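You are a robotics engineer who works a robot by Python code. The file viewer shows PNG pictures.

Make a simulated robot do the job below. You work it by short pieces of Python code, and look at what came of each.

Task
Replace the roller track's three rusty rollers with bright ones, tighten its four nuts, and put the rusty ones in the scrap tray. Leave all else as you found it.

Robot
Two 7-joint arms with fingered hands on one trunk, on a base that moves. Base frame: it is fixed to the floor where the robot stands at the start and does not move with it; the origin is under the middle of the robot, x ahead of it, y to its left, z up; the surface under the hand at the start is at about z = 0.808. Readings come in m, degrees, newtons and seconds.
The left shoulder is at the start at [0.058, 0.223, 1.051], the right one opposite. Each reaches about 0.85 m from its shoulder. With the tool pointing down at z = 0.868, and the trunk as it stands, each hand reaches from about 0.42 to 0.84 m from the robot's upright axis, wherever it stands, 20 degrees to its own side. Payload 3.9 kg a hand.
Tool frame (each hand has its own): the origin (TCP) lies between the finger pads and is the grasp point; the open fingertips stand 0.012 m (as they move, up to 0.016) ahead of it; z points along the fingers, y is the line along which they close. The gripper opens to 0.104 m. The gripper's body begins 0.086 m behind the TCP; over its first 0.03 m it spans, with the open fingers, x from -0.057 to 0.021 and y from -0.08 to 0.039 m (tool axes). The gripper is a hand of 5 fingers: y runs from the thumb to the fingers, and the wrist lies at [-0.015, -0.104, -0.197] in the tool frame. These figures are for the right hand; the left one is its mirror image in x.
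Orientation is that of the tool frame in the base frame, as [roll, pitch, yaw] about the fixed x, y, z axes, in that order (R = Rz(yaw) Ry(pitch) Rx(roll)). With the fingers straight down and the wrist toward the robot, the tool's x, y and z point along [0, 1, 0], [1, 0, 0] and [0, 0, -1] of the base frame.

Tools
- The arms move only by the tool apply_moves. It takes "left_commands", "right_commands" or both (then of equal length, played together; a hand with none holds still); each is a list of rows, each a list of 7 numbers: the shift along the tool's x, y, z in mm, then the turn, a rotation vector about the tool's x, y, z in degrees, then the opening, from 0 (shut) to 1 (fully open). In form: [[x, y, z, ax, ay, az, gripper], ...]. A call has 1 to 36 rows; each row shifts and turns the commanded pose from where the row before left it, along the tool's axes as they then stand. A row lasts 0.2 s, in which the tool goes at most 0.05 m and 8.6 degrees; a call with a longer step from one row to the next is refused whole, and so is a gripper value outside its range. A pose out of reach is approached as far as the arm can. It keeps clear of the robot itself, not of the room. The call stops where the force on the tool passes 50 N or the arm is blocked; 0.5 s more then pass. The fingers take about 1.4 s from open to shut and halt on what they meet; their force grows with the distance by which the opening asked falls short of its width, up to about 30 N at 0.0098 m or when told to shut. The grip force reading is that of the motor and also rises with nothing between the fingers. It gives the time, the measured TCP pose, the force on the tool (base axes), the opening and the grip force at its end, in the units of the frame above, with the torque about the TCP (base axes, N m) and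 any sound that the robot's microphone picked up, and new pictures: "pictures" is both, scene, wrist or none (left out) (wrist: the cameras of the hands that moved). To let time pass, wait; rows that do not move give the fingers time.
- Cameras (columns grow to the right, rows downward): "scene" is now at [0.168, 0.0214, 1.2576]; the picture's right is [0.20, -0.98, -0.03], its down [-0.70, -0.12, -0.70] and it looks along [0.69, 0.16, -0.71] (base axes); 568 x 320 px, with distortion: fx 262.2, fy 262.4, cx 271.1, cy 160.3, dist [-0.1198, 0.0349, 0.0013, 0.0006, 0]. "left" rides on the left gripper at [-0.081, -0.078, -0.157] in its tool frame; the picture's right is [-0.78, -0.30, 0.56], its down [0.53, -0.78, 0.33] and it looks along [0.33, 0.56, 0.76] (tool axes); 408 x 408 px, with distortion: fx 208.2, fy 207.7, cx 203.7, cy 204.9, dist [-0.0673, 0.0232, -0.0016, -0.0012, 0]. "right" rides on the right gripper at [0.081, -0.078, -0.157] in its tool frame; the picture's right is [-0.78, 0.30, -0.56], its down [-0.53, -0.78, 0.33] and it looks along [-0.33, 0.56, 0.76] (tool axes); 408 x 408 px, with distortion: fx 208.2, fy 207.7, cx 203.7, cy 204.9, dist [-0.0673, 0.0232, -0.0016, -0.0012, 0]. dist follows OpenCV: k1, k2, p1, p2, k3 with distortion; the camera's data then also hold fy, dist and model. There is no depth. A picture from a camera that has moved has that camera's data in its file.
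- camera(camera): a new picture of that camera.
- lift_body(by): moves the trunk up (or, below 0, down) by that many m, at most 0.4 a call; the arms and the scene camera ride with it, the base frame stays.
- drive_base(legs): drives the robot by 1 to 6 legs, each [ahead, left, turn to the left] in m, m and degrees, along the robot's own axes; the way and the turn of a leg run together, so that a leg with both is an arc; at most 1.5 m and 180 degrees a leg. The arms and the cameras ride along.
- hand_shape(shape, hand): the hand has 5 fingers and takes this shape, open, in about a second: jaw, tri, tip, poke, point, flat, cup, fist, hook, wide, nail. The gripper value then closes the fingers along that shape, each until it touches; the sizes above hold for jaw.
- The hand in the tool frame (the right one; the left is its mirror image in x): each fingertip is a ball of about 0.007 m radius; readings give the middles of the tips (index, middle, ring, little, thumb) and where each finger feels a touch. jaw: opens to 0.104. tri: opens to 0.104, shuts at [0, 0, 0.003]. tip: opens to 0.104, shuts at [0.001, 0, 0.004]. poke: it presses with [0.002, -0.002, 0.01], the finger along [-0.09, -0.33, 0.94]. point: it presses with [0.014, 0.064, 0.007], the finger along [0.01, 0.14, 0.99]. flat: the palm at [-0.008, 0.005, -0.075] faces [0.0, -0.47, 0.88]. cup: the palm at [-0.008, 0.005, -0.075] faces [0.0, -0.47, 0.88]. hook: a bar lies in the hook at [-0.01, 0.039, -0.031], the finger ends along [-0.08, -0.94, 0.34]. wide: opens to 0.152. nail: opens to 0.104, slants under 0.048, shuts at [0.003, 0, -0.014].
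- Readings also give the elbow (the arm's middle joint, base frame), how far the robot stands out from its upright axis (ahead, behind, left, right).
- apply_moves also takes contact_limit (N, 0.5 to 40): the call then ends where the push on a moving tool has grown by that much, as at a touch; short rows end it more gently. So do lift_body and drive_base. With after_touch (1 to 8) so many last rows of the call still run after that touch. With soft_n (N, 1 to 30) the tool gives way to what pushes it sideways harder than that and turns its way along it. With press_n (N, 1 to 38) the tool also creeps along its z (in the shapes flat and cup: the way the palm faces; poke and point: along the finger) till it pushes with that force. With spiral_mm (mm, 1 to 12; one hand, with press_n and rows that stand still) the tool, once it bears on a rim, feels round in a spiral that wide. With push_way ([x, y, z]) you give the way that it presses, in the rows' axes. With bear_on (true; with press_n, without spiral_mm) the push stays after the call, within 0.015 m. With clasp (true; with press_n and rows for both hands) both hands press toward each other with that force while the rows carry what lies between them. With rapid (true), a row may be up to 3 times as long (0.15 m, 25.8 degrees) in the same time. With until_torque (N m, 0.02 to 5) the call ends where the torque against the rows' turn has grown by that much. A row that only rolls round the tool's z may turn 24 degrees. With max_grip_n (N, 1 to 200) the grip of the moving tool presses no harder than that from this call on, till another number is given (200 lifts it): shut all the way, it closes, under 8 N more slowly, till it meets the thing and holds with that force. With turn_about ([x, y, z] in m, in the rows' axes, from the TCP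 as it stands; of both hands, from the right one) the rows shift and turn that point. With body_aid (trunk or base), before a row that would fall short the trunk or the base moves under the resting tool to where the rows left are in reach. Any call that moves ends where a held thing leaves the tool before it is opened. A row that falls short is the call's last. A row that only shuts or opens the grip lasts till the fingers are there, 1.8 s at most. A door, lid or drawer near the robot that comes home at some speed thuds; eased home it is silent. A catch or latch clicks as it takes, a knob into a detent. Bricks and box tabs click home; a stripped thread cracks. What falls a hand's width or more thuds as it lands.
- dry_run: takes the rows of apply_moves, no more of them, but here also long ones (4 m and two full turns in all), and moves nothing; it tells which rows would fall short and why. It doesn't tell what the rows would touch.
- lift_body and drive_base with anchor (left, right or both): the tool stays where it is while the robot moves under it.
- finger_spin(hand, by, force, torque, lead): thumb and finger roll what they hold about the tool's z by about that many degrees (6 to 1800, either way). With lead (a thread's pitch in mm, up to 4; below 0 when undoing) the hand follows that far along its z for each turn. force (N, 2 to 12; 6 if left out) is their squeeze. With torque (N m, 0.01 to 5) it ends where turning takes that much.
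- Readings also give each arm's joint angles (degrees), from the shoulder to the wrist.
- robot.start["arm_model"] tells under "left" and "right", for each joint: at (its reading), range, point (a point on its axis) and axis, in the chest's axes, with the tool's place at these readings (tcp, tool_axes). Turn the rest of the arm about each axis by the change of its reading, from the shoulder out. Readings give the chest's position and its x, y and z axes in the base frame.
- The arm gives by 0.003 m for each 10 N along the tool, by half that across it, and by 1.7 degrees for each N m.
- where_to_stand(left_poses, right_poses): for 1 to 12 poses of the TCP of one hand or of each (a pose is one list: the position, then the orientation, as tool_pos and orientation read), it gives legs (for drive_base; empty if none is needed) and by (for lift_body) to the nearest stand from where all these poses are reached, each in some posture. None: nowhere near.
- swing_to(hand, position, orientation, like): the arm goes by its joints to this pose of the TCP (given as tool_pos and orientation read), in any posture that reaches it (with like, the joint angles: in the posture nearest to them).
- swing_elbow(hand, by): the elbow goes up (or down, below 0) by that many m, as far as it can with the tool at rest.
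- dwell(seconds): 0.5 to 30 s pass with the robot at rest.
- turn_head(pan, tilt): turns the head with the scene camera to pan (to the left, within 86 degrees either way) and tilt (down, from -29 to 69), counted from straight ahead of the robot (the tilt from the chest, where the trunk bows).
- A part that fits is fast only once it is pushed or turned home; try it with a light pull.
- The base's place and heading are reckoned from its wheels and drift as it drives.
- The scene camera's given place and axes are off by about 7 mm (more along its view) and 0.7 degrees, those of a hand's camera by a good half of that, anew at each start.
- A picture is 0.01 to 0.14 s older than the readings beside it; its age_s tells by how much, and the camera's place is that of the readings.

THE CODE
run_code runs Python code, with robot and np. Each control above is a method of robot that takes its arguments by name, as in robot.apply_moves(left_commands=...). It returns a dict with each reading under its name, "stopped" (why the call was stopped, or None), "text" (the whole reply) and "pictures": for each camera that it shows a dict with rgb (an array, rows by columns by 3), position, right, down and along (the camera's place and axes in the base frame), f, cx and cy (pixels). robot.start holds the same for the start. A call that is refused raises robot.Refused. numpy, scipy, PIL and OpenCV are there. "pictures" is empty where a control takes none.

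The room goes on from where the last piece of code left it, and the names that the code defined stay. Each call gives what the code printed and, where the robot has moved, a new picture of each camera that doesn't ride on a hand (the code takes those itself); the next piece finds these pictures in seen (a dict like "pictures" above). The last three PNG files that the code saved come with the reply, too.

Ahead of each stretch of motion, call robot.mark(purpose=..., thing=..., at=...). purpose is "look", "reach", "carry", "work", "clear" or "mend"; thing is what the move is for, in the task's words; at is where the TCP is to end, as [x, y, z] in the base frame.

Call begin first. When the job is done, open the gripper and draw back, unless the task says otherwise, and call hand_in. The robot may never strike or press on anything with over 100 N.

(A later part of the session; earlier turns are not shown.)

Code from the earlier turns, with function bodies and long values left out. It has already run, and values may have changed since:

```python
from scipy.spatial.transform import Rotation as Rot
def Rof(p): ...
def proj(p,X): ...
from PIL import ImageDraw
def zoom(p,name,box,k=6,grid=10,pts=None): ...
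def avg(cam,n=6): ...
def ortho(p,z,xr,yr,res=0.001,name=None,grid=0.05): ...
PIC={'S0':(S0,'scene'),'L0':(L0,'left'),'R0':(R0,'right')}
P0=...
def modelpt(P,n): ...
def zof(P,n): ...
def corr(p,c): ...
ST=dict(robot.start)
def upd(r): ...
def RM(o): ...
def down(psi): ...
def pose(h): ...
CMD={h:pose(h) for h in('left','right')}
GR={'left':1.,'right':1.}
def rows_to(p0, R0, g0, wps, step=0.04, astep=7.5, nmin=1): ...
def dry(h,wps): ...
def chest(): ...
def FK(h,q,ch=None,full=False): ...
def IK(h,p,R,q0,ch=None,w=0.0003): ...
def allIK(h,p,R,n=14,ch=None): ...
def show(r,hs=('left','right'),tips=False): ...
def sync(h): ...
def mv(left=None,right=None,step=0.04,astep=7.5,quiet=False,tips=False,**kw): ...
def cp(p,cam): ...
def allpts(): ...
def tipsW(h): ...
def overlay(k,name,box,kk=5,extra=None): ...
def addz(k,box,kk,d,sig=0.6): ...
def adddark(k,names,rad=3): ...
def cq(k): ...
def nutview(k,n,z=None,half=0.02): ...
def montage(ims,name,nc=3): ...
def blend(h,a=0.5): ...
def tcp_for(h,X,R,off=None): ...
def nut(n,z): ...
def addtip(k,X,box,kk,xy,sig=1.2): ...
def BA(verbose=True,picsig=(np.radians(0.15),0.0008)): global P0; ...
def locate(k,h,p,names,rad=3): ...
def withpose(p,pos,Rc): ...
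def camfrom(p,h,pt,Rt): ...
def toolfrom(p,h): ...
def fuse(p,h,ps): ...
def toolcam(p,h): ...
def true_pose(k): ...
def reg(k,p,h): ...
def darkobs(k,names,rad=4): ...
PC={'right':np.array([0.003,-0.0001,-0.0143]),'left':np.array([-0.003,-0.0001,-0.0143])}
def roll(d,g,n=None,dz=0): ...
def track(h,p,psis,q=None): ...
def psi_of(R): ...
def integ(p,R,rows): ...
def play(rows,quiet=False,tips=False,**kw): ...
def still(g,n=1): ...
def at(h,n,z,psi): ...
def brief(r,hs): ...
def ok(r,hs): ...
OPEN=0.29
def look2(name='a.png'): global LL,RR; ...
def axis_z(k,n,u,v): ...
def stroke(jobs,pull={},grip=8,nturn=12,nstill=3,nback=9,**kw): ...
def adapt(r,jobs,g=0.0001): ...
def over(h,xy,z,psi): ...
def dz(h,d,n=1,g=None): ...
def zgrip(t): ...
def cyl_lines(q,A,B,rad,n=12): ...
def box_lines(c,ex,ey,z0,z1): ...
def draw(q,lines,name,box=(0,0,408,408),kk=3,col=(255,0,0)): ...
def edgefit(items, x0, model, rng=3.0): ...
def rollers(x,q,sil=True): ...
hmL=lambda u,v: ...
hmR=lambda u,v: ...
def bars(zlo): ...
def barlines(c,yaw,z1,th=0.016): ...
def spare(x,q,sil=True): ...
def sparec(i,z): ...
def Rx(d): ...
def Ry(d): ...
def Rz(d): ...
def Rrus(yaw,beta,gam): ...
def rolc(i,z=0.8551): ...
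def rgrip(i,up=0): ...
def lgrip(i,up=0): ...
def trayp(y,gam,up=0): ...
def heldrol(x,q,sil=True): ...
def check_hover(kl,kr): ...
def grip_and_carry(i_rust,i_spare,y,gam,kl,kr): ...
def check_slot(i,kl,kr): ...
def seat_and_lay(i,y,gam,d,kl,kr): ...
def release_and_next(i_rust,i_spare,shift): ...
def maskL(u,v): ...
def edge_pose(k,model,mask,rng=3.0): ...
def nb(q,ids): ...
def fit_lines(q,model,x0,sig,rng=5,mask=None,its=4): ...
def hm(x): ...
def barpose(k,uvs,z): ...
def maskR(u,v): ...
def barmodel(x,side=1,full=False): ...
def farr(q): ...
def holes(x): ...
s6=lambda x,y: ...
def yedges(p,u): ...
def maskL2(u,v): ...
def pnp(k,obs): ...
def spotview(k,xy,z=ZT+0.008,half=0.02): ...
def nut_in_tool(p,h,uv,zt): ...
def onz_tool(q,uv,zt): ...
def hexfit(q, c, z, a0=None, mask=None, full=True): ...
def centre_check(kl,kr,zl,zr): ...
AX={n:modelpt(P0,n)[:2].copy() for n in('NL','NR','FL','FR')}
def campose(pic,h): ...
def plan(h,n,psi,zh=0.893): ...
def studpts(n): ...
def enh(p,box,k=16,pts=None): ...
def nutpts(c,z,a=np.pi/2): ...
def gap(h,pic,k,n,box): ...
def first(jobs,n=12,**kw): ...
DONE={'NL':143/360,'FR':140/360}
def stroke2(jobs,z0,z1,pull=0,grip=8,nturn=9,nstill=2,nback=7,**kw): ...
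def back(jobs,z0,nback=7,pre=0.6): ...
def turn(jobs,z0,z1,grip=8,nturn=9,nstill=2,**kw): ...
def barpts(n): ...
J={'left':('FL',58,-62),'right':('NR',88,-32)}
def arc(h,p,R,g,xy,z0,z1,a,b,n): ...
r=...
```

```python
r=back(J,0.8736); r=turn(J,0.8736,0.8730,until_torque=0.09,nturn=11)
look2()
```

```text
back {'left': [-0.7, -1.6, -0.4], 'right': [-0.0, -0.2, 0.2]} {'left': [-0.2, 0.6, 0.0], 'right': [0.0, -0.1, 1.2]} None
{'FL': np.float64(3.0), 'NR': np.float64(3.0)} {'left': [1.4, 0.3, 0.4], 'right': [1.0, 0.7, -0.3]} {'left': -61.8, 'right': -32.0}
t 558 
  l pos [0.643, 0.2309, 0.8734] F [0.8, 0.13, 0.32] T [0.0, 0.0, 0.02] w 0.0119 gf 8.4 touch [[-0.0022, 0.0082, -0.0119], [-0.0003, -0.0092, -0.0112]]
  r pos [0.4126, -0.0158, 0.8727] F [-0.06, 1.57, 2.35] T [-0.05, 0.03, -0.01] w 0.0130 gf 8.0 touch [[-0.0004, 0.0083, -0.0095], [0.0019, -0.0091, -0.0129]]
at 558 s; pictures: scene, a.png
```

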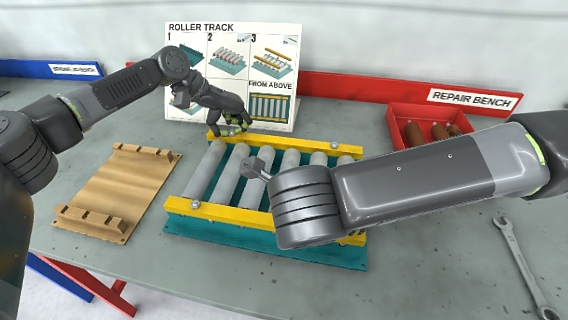

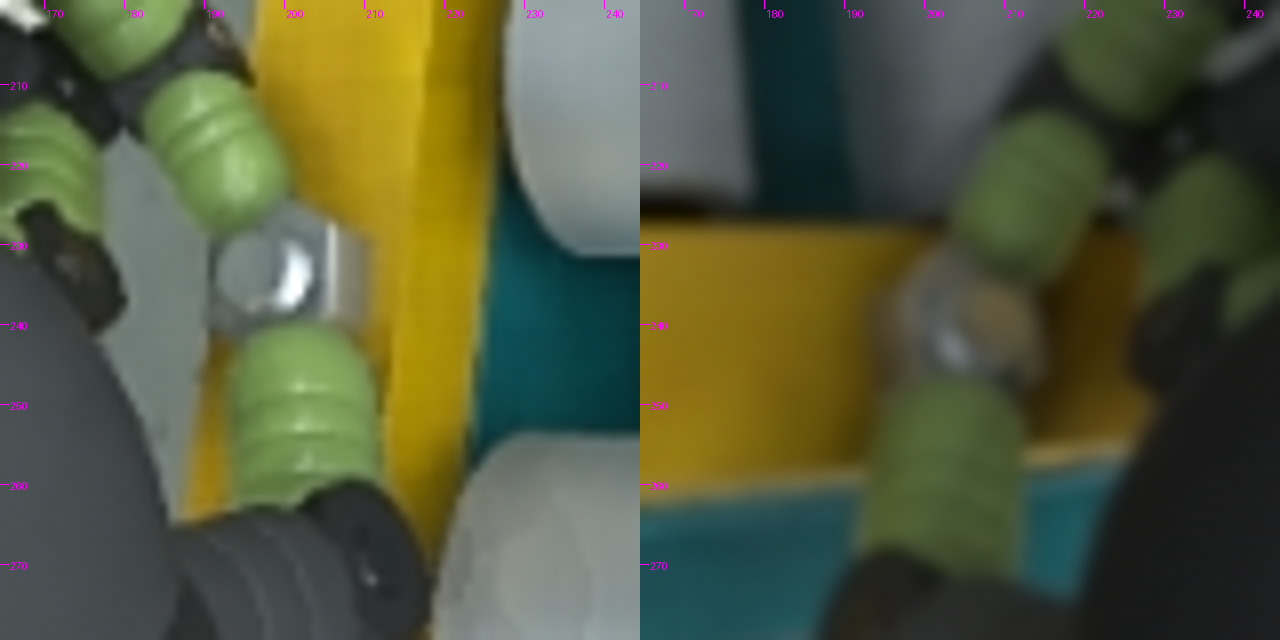

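```python
r=back(J,0.8735); r=turn(J,0.8735,0.8728,until_torque=0.08,nturn=16)
look2()
```

```text
back {'left': [-1.1, -0.4, -0.6], 'right': [13.8, -2.7, -2.6]} {'left': [0.5, 0.0, 0.9], 'right': [28.0, -0.2, -5.6]} None
{'FL': np.float64(3.15), 'NR': np.float64(3.15)} {'left': [0.0, 0.0, 0.0], 'right': [0.0, 0.0, 0.0]} {'left': 3.2, 'right': 32.1}
t 569 stopped in row 10 (left hand): the torque grew by the amount asked; the commanded pose is now the measured one
  l pos [0.6394, 0.2329, 0.8742] F None T [0.06, 0.01, 0.02] w 0.0103 gf 7.7 touch [[-0.0049, 0.0097, -0.0053], [-0.0011, -0.009, -0.0061]]
  r pos [0.4201, -0.0161, 0.8806] F None T [0.01, 0.03, -0.04] w 0.0057 gf 8.1 touch [[0.0046, 0.0053, -0.0053], [0.0063, -0.0077, -0.0089]]
at 570 s; pictures: scene, a.png
```

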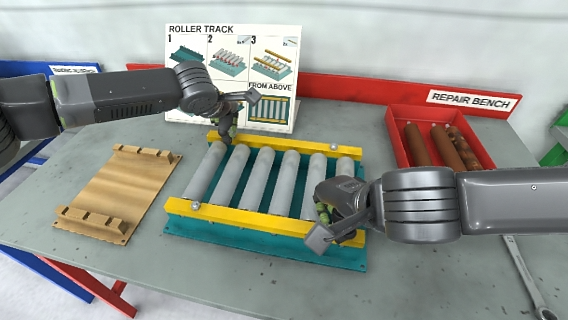

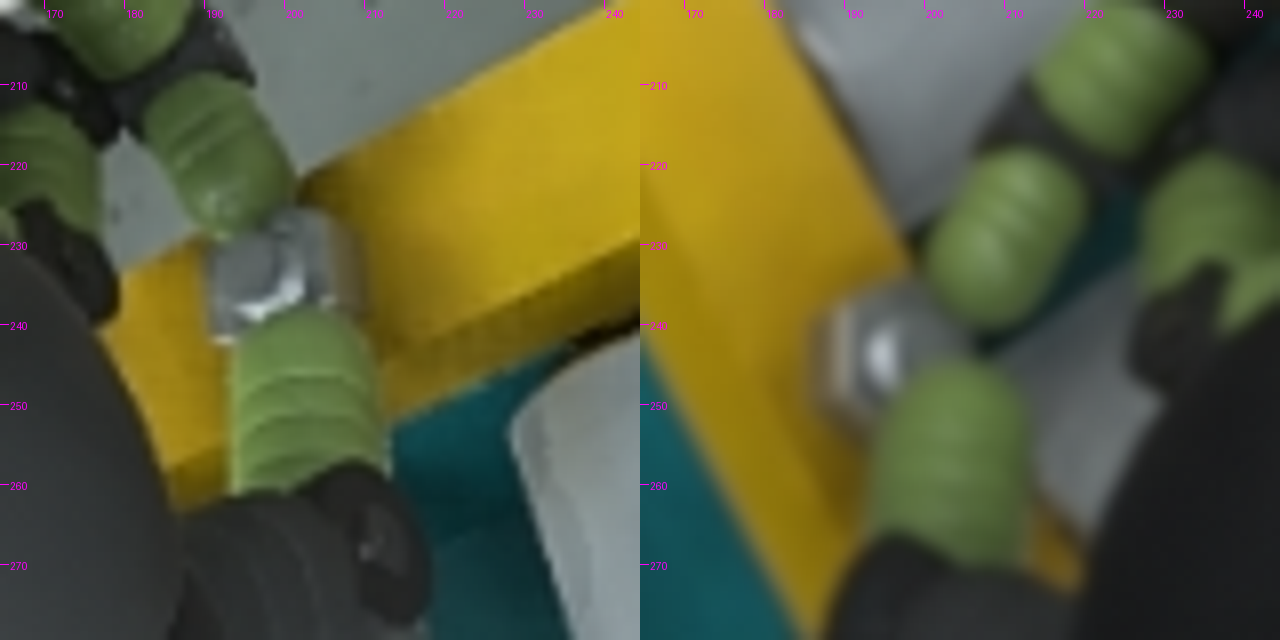

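```python
print(r['right_contact_force'],r['left_contact_force'])
ps=avg('scene'); qs=cp(ps,'scene')
pts=[modelpt(P0,n) for n in('hnl','hnr','FR','NL')]+barpts('NL')+barpts('FR')
zoom(ps,'a.png',(150,115,390,285),5,pts=proj(qs,pts))
pl=avg('left'); pr=avg('right'); reg('L43',pl,'left'); reg('R47',pr,'right')
montage([nutview('L43','FL'),nutview('R47','NR'),zoom(pr,None,(120,170,270,320),3,pts=proj(cq('R47'),barpts('NR')))],'b.png',3)
```

```text
[4.8, 5.4, -0.4] [4.4, -2.2, 0.0]
at 570 s; pictures: a.png, b.png
```

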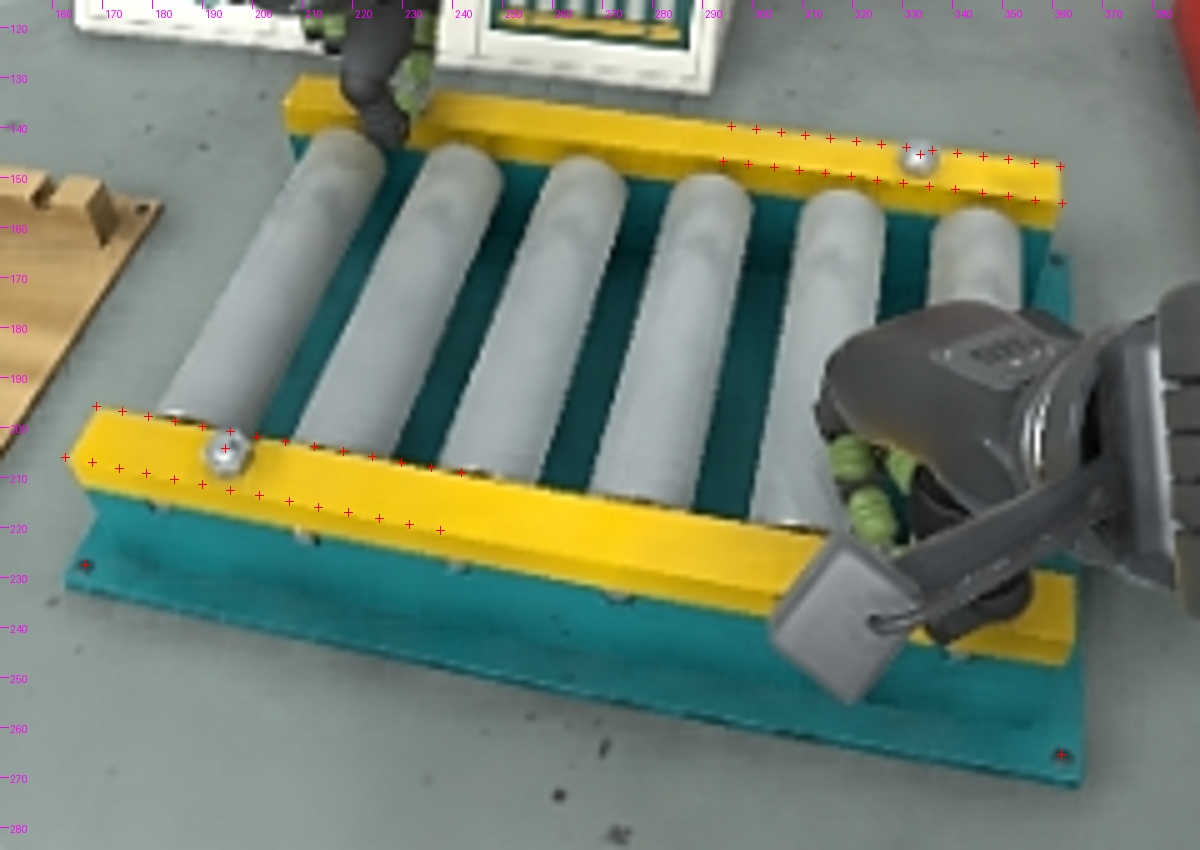

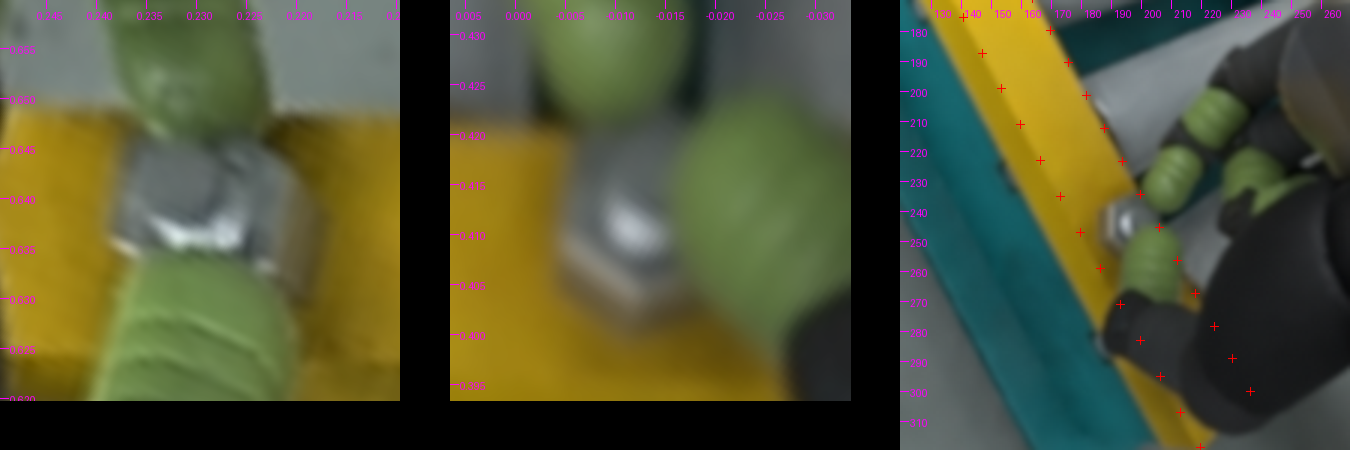

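```python
for h in('left','right'): CMD[h]=(CMD[h][0],down(psi_of(CMD[h][1])))
robot.mark(purpose='mend',thing='near-right nut',at=[0.4145,-0.0165,0.878])
r=play({h:still(OPEN) for h in J},quiet=True); print(r['right_contact_force'],r['right_tool_pos'])
pL=CMD['left'][0]; pR,RR_=at('right','NR',0.879,25)
r=mv(left=[(pL+[0,0,0.03],None,None,2),(np.array([0.60,0.30,0.95]),down(0),None,3),(np.array([0.52,0.43,0.98]),down(0),None,4)],right=[(CMD['right'][0]+[-0.002,0,0.002],None,None,1),(pR,RR_,None,3)],quiet=True); brief(r,J); print(r['right_contact_force'],pR)
pr=avg('right'); reg('R48',pr,'right'); q=cq('R48'); qt=toolcam(pr,'right'); R=Rof(q).T@Rof(qt); p=q['position']-R@qt['position']; print(p,p+R@PC['right'])
montage([nutview('R48','NR'),zoom(pr,None,(170,200,250,280),6)],'a.png',2)
```

```text
[0.4, -0.2, 0.2] [0.42, -0.0165, 0.881]
t 575 
  l pos [0.5209, 0.4275, 0.9781] F None T [-0.01, -0.01, -0.09] w 0.0304 gf 0.1 touch []
  r pos [0.4118, -0.0188, 0.877] F None T [-0.01, -0.02, 0.03] w 0.0317 gf 0.0 touch []
[0.3, -0.5, -0.1] [ 0.4145 -0.0166  0.879 ]
[ 0.4117 -0.0182  0.8771] [ 0.4099 -0.0157  0.8914]
at 575 s; pictures: scene, a.png
```

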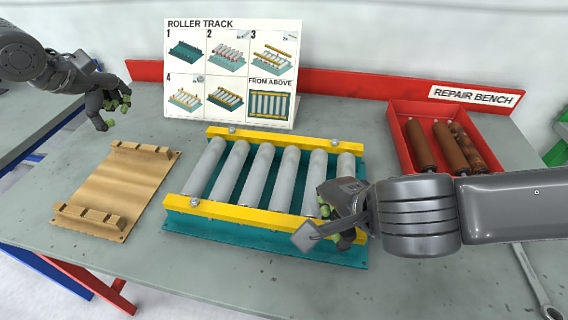

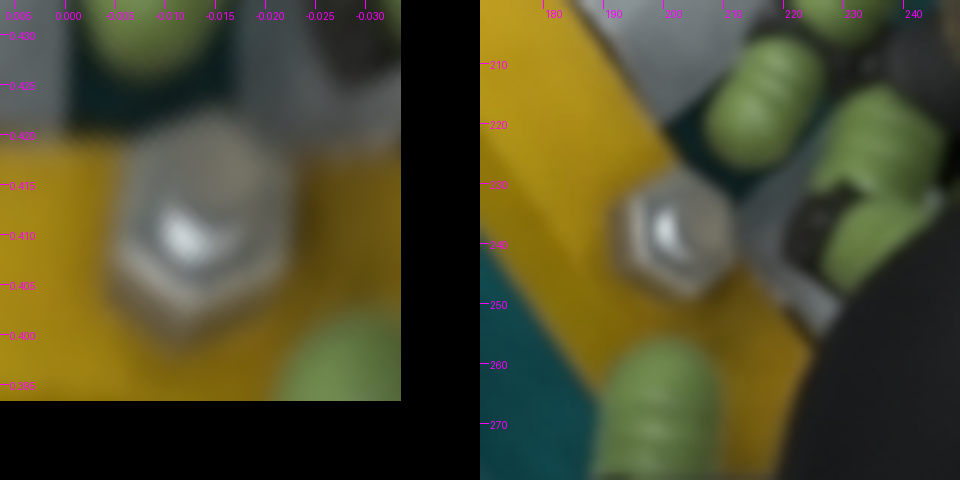

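```python
CMD['right']=(np.array([0.4119,-0.0183,0.8771]),CMD['right'][1])
AX['NR']=np.array([0.4128,-0.0139])
robot.mark(purpose='work',thing='near-right nut',at=[0.412,-0.016,0.874])
r=turn({'right':('NR',24,-52)},0.8742,0.8736,until_torque=0.07,nturn=10)
print(r['right_contact_force']); pr=avg('right'); reg('R49',pr,'right'); montage([nutview('R49','NR'),zoom(pr,None,(170,200,250,280),6)],'a.png',2)
```

```text
{'NR': np.float64(3.26)} {'right': [0.0, 0.0, 0.0]} {'right': -14.8}
t 578 stopped in row 8 (right hand): the torque grew by the amount asked; the commanded pose is now the measured one
  r pos [0.4137, -0.0189, 0.877] F None T [0.02, 0.04, 0.04] w 0.0113 gf 8.1 touch [[0.0022, 0.0071, -0.0091], [0.0047, -0.0098, -0.0089]]
[0.6, -2.1, 1.3]
at 578 s; pictures: scene, a.png
```

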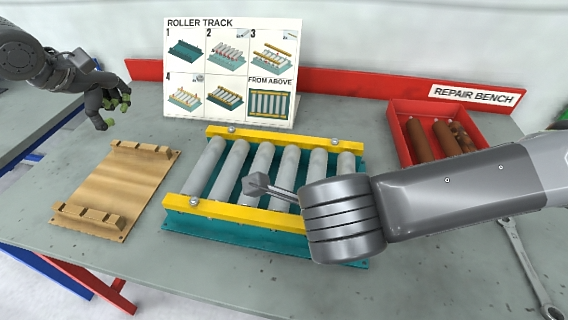

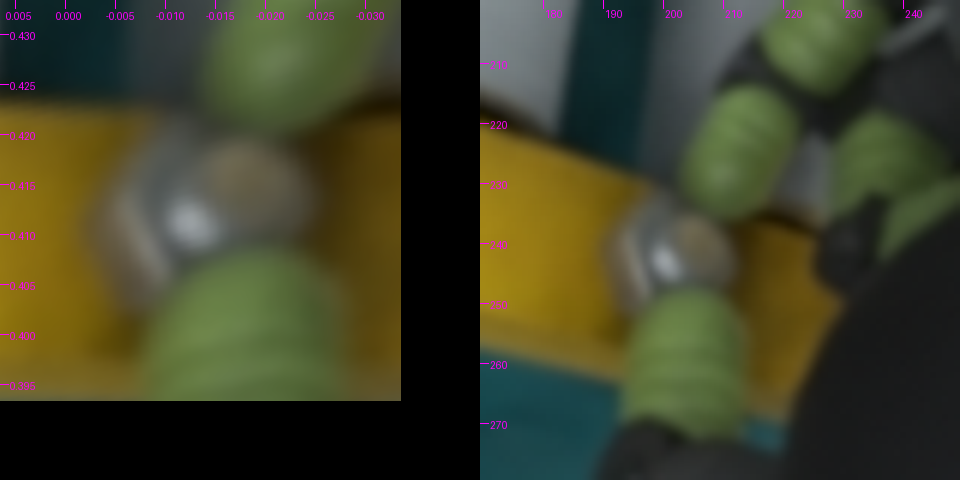

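```python
ims=[]
for k in PIC:
    if PIC[k][1] in('right','scene'):
        q=cq(k); uv=proj(q,[[0.35,-0.40,0.805],[0.54,-0.40,0.805],[0.445,-0.40,0.805]]); c=(np.array([0.445,-0.4,0.805])-q['position'])@q['along']
        H,W=q['rgb'].shape[:2]
        if c>0.1 and ((uv[:,0]>0)&(uv[:,0]<W)&(uv[:,1]>0)&(uv[:,1]<H)).sum()>=2:
            im=ortho(q,0.805,(0.32,0.58),(-0.435,-0.365),0.0005,None,0.02); ImageDraw.Draw(im).text((60,500),k,fill=(255,0,0)); ims.append(im)
print(len(ims)); montage(ims[:30],'a.png',10)
```

```text
9
at 578 s; pictures: a.png
```

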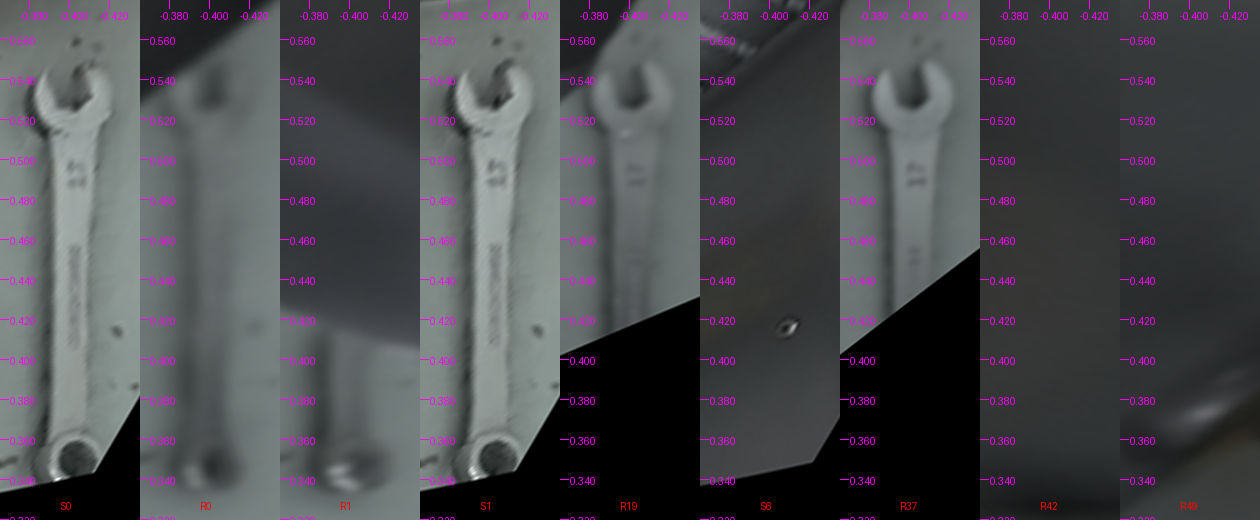

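```python
p0,R0=CMD['right']; print(ST['right_joint angles'])
G=np.array([0.43,-0.401])
w=[(p0+[0,0,0.04],None,0.29),(np.array([0.43,-0.25,0.92]),down(-60),0.29),(*over('right',G,0.86,-90),0.29),(*over('right',G,0.7935,-90),0.29)]
print(dry('right',w))
def sp_pose(n,th,z=0.875,L=0.106):
    # th: direction from hand to nut
    c=AX[n]-L*np.array([np.cos(np.radians(th)),np.sin(np.radians(th))]); return over('right',c,z,th-90)
for n,th in(('NR',90),('FR',90),('FL',118),('NL',112)):
    print(n,dry('right',[(p0+[0,0,0.04],None,0.29),(*sp_pose(n,th+15),0),(*sp_pose(n,th-50),0)]).split('\n')[0])
```

```text
[114.1, 16.7, -99.2, 125.1, 66.1, -97.9, 122.5]
every row is in reach
right fingertips at the last pose, as now bent (base frame): [[0.429, -0.413, 0.805], [0.418, -0.398, 0.85], [0.401, -0.395, 0.857], [0.389, -0.395, 0.862], [0.427, -0.385, 0.807]]
NR every row is in reach
FR every row is in reach
FL right hand would fall short: row 2, 3 (row 2: joint 2 at its end (1 is at the shoulder); short by 0.022 m and 4.0 degrees; another posture of the arm reaches the last pose; with body_aid the robot looks for a place from which the rows are in reach)
NL every row is in reach
at 578 s; pictures: scene
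```

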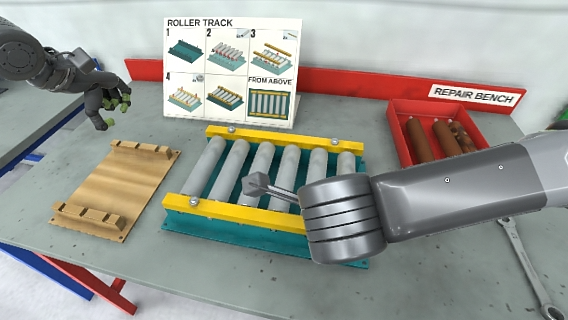

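```python
for n in('FL','NL','FR','NR'):
    out=[]
    for th in(10,25,40,55,70,85,100,115,130):
        t=dry('right',[(p0+[0,0,0.04],None,0.29),(*sp_pose(n,th,0.9),0),(*sp_pose(n,th),0)]).split('\n')[0]
        out.append((th,'ok' if 'every' in t else t[t.find('(')+1:][:75]))
    print(n); [print('   ',o) for o in out]
```

```text
FL
    (10, "row 2: the arm would meet the robot's body; short by 0.089 m and 22.0 degre")
    (25, 'row 2: joint 2 at its end (1 is at the shoulder); short by 0.058 m and 12.0')
    (40, "row 2: the arm would meet the robot's body; short by 0.027 m and 4.0 degree")
    (55, 'ok')
    (70, 'ok')
    (85, 'ok')
    (100, 'ok')
    (115, 'ok')
    (130, 'row 2: joint 2 at its end (1 is at the shoulder); short by 0.017 m and 3.0 ')
NL
    (10, "row 2: the arm would meet the robot's body; short by 0.096 m and 24.0 degre")
    (25, "row 2: the arm would meet the robot's body; short by 0.065 m and 14.0 degre")
    (40, "row 2: the arm would meet the robot's body; short by 0.029 m and 5.0 degree")
    (55, 'ok')
    (70, 'ok')
    (85, 'ok')
    (100, 'ok')
    (115, 'ok')
    (130, 'ok')
FR
    (10, 'ok')
    (25, 'ok')
    (40, 'ok')
    (55, 'ok')
    (70, 'ok')
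    (85, 'ok')
    (100, 'ok')
    (115, 'ok')
    (130, 'ok')
NR
    (10, 'ok')
    (25, 'ok')
    (40, 'ok')
    (55, 'ok')
    (70, 'ok')
    (85, 'ok')
    (100, 'ok')
    (115, 'ok')
    (130, 'ok')
at 578 s; pictures: scene
```

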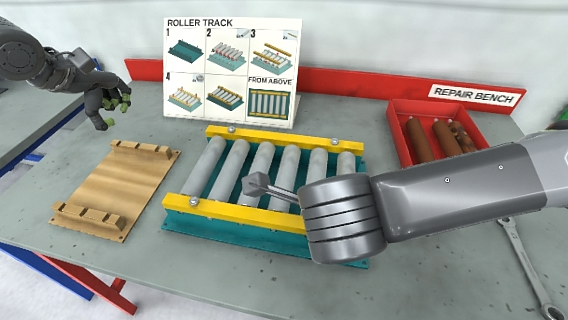

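```python
CMD['right']=(CMD['right'][0],down(psi_of(CMD['right'][1])))
robot.mark(purpose='clear',thing='near-right nut',at=[0.414,-0.019,0.91])
r=play({'right':still(0.29)},quiet=True)
p0=CMD['right'][0]; pg,Rg=over('right',(0.43,-0.401),0.812,-90)
robot.mark(purpose='reach',thing='spanner',at=[float(v) for v in pg])
r=mv(right=[(p0+[0,0,0.022],None,None,1),(p0+[0,-0.03,0.038],down(-22),None,1),(np.array([0.425,-0.20,0.915]),down(-55),None,5),(np.array([0.428,-0.37,0.87]),down(-86),None,5),(pg+[0,0,0.015],Rg,None,2),(pg,Rg,None,2),(pg,Rg,None,2)],quiet=True); brief(r,('right',))
pr=avg('right'); reg('R50',pr,'right'); q=cq('R50')
a=ortho(q,0.806,(0.39,0.57),(-0.44,-0.36),0.0002,None,0.01); montage([zoom(pr,None,(0,0,408,408),2,grid=0),a],'a.png',2)
print(ST['right_joint angles'])
```

```text
t 584 
  r pos [0.428, -0.4011, 0.8062] F [0.16, -0.17, -0.08] T [0.0, 0.02, -0.02] w 0.0298 gf 0.0 touch []
[120.9, 63.2, -125.1, 117.5, 68.2, -100.3, 143.4]
at 584 s; pictures: scene, a.png
```

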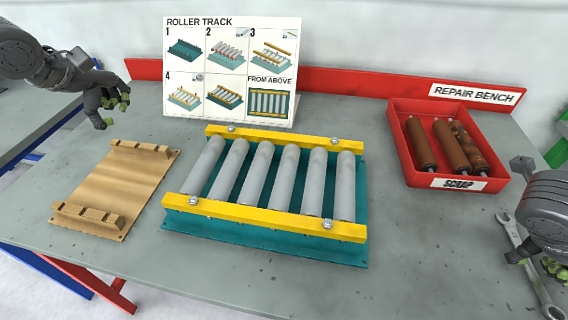

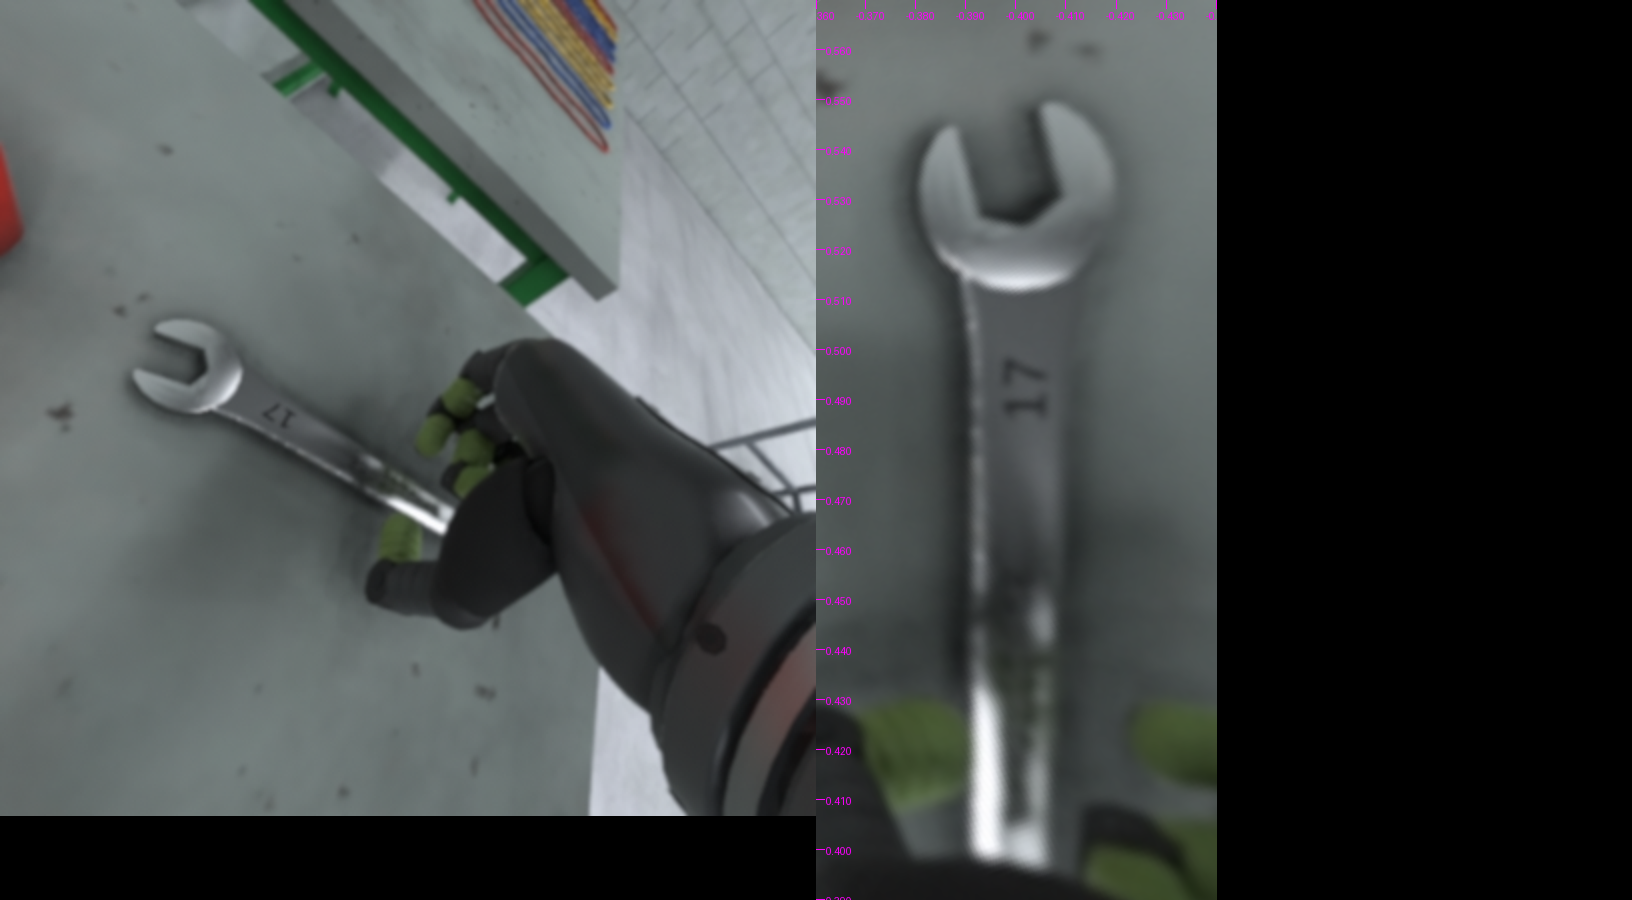

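```python
CMD['right']=(pose('right')[0].copy(),CMD['right'][1])
SP0=dict(jaw=(0.5346,-0.3991),grip=(0.432,-0.3996),psi=-91)
pg,Rg=over('right',SP0['grip'],0.796,-91)
r=mv(right=[(pg,Rg,None,3)],quiet=True)
r=play({'right':still(0.29,4)},press_n=3,quiet=True); brief(r,('right',))
r=play({'right':still(0,4)},press_n=3,max_grip_n=15,quiet=True); brief(r,('right',)); print(r['right_fingertips'])
pr=avg('right'); reg('R51',pr,'right'); q=cq('R51')
a=ortho(q,0.806,(0.39,0.57),(-0.44,-0.36),0.0002,None,0.01); montage([zoom(pr,None,(50,150,260,300),4),a],'a.png',2)
```

```text
t 586 
  r pos [0.4294, -0.3991, 0.794] F [-0.15, -0.23, 0.31] T [-0.06, -0.01, 0.05] w 0.0300 gf 0.1 touch [[0.0057, 0.0187, -0.007]]
t 588 
  r pos [0.4301, -0.3983, 0.7924] F [-0.4, -0.17, 2.23] T [0.01, -0.03, -0.02] w 0.0163 gf 15.0 touch [[0.004, 0.0099, -0.0136], [0.0035, -0.0082, -0.0138]]
[[0.0032, 0.0144, -0.015], [-0.0077, -0.0045, -0.0479], [-0.0243, -0.0073, -0.0575], [-0.0359, -0.0072, -0.0632], [0.0024, -0.0142, -0.016]]
at 588 s; pictures: scene, a.png
```

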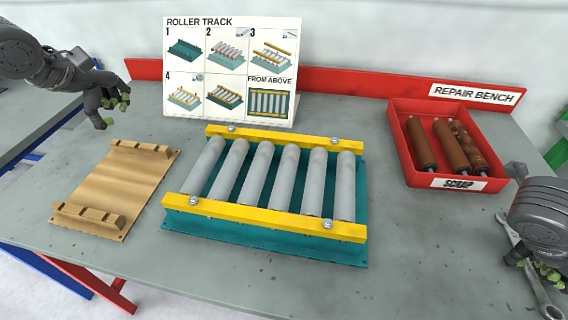

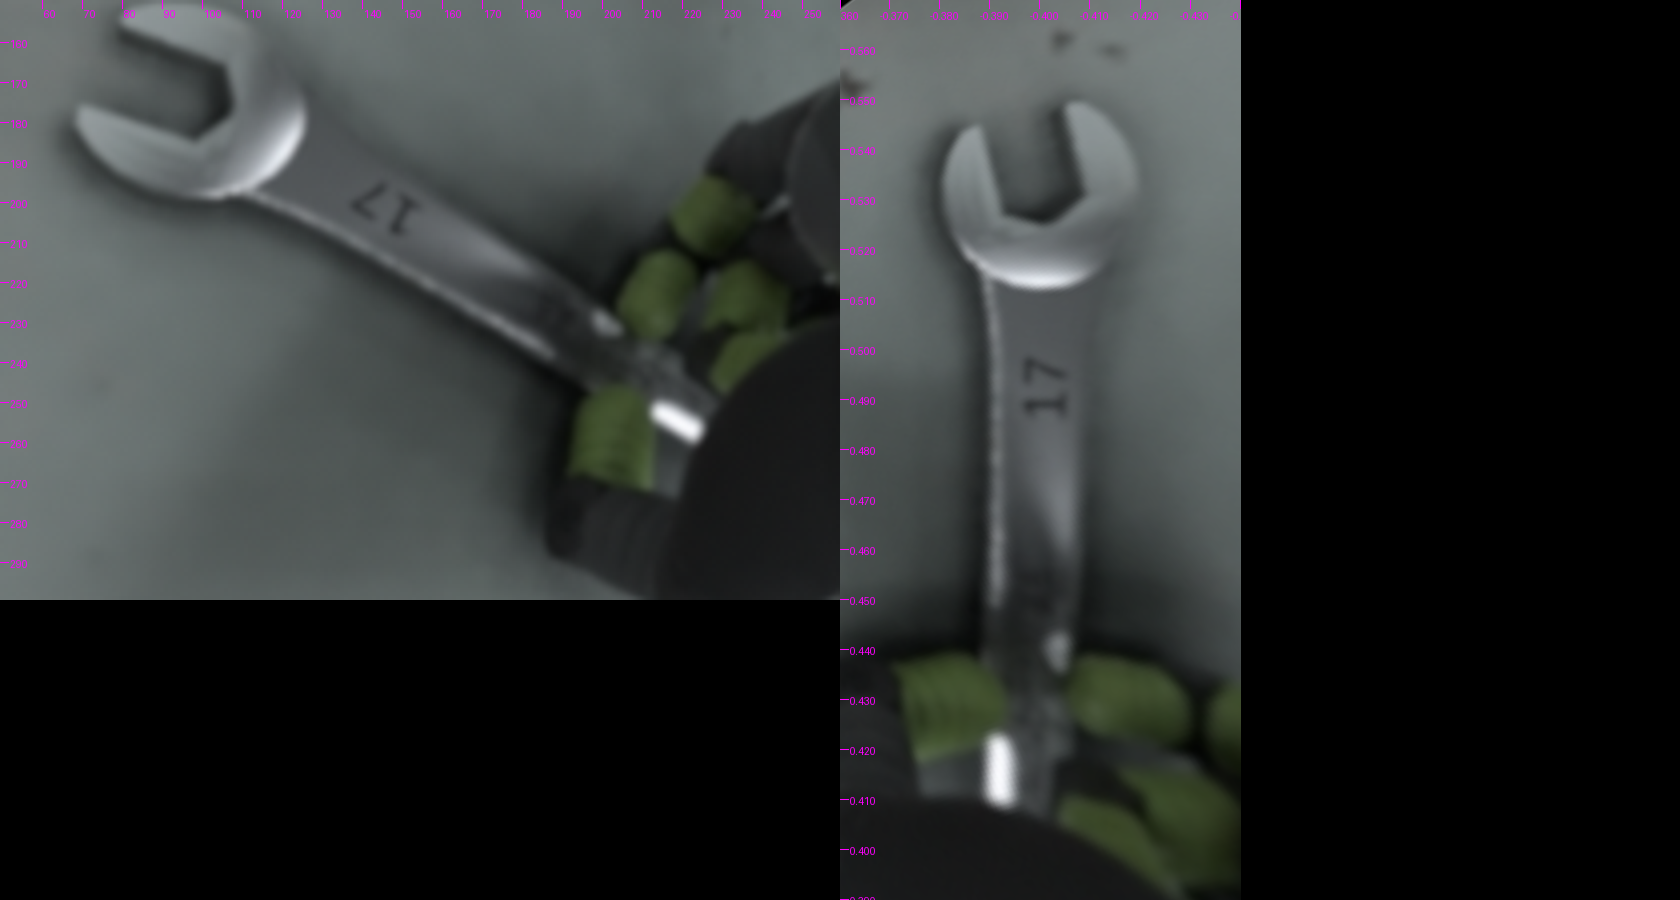

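```python
REF=pr; PREF=pose('right'); CMD['right']=(CMD['right'][0],down(psi_of(CMD['right'][1]))); PICK=CMD['right']
robot.mark(purpose='carry',thing='spanner',at=[0.413,-0.13,0.90])
r=play({'right':still(0,2)+[[0,0,-8,0,0,0,0]]*2+still(0,2)},max_grip_n=30,quiet=True); brief(r,('right',))
pr=avg('right')
montage([zoom(REF,None,(50,130,260,300),3),zoom(pr,None,(50,130,260,300),3)],'a.png',2)
```

```text
t 590 
  r pos [0.4277, -0.398, 0.807] F [0.0, -0.06, -0.62] T [0.0, -0.04, 0.0] w 0.0091 gf 17.0 touch [[0.001, 0.0061, -0.0116], [0.0008, -0.0092, -0.005]]
at 589 s; pictures: scene, a.png
```

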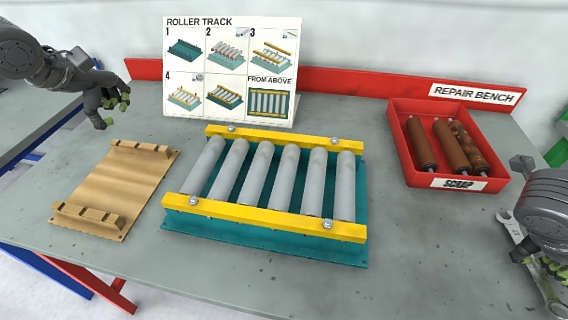

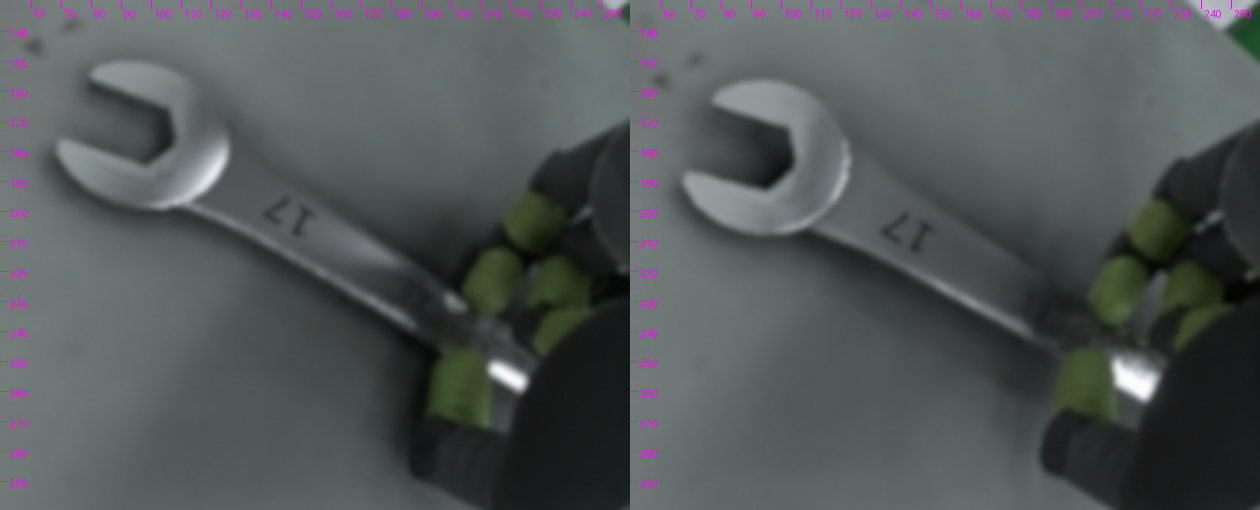

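```python
robot.mark(purpose='mend',thing='spanner',at=[0.445,-0.40,0.825])
p=CMD['right'][0]
r=mv(right=[(p+[0,0,-0.012],None,0,3)],quiet=True,max_grip_n=6)
r=play({'right':still(0.29)},quiet=True); brief(r,('right',))
r=mv(right=[(p+[0.002,0,0.005],None,None,1),(np.array([0.445,-0.3995,0.832]),None,None,2)],quiet=True)
r=upd(robot.hand_shape(shape='tri',hand='right')); GR['right']=1
r=play({'right':still(0.3)},quiet=True); brief(r,('right',)); print(r['right_fingertips'],CMD['right'][0])
pr=avg('right'); reg('R52',pr,'right'); q=cq('R52')
a=ortho(q,0.806,(0.39,0.57),(-0.44,-0.36),0.0002,None,0.01); montage([zoom(pr,None,(50,150,280,320),4),a],'a.png',2)
```

```text
t 592 
  r pos [0.4296, -0.3983, 0.7957] F [0.17, -0.09, 0.43] T [0.0, -0.01, -0.02] w 0.0301 gf 0.1 touch []
t 596 
  r pos [0.4449, -0.4003, 0.8308] F [-0.36, -0.06, -0.07] T [0.04, 0.04, 0.01] w 0.0314 gf 0.0 touch []
[[0.0088, 0.0219, 0.0035], [-0.009, 0.0222, 0.0047], [-0.0243, -0.0073, -0.0567], [-0.0357, -0.0084, -0.0617], [0.0003, -0.0224, 0.0028]] [ 0.445  -0.3995  0.832 ]
at 596 s; pictures: scene, a.png
```

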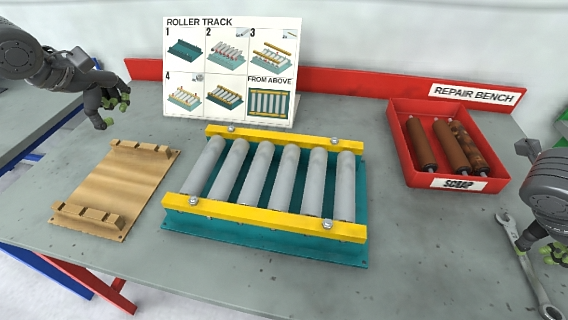

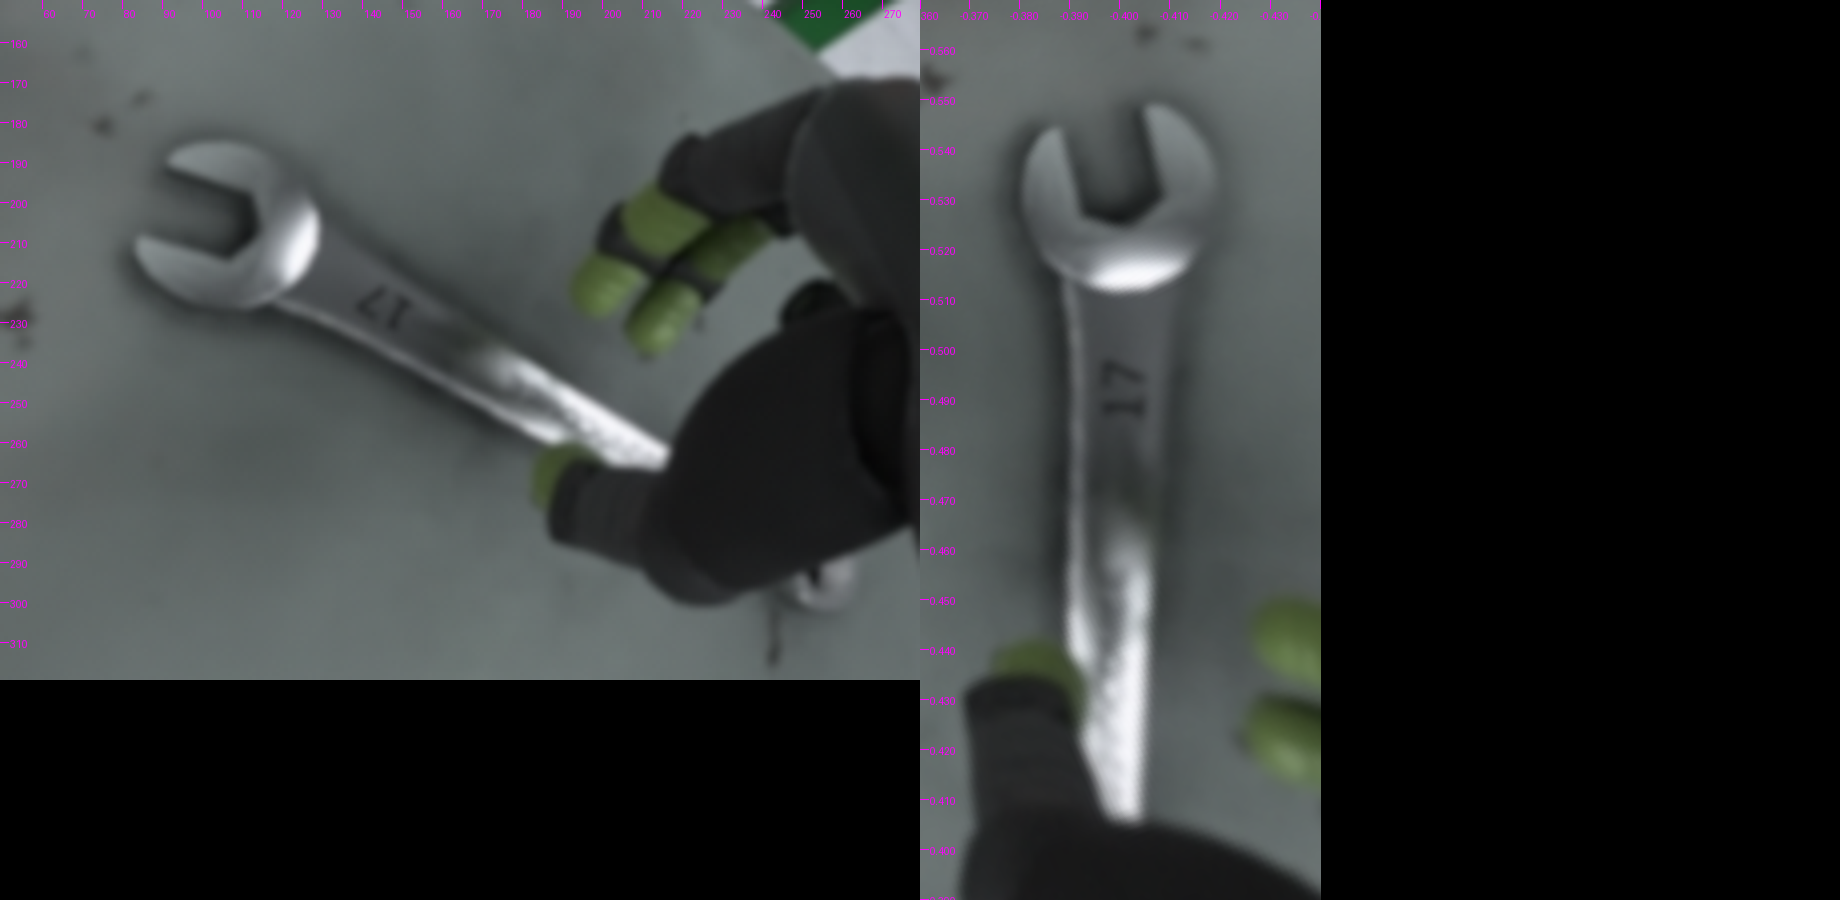

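```python
robot.mark(purpose='reach',thing='spanner',at=[0.446,-0.3997,0.811])
CMD['right']=(CMD['right'][0]+0.6*(pose('right')[0]-CMD['right'][0]),CMD['right'][1])
r=mv(right=[(np.array([0.446,-0.3997,0.8125]),down(-91),None,3)],quiet=True)
r=play({'right':still(0.3,4)},press_n=5,quiet=True); brief(r,('right',))
r=play({'right':still(0,4)},press_n=5,max_grip_n=10,quiet=True); brief(r,('right',)); print(r['right_fingertips'])
REF=avg('right'); PREF=pose('right'); CMD['right']=(CMD['right'][0],down(psi_of(CMD['right'][1]))); PICK=CMD['right']
robot.mark(purpose='carry',thing='spanner',at=[0.413,-0.11,0.91])
r=play({'right':[[0,0,-8,0,0,0,0]]*2+still(0,3)},quiet=True); brief(r,('right',)); print(r['right_fingertips'])
pr=avg('right')
montage([zoom(REF,None,(50,150,280,320),3),zoom(pr,None,(50,150,280,320),3)],'a.png',2)
```

```text
t 599 
  r pos [0.4449, -0.3981, 0.812] F [-0.44, -0.55, 4.0] T [-0.1, 0.08, -0.02] w 0.0321 gf 0.0 touch [[0.0047, 0.0242, 0.0128], [-0.0133, 0.0196, 0.0106], [0.0043, -0.0274, 0.0123]]
t 600 
  r pos [0.445, -0.3974, 0.8117] F [-0.17, -1.16, 4.85] T [-0.06, 0.0, 0.0] w 0.0151 gf 5.6 touch [[0.0059, 0.012, 0.0095], [-0.0087, 0.0082, 0.0063], [0.0001, -0.0098, 0.0057]]
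[[0.0077, 0.0126, 0.0031], [-0.009, 0.0125, 0.003], [-0.0251, -0.0066, -0.0562], [-0.0357, -0.008, -0.0624], [0.0006, -0.0148, 0.0031]]
t 601 stopped in row 3 (right hand): the held thing left the tool; the commanded pose is now the measured one
  r pos [0.4454, -0.3981, 0.8225] F None T [0.0, -0.01, -0.02] w 0.0089 gf 10.1 touch []
[[0.0085, 0.0075, 0.0032], [-0.0092, 0.0068, 0.0023], [-0.0254, -0.0045, -0.0626], [-0.0362, -0.0061, -0.0678], [0.0016, -0.0034, -0.0001]]
at 602 s; pictures: scene, a.png
```

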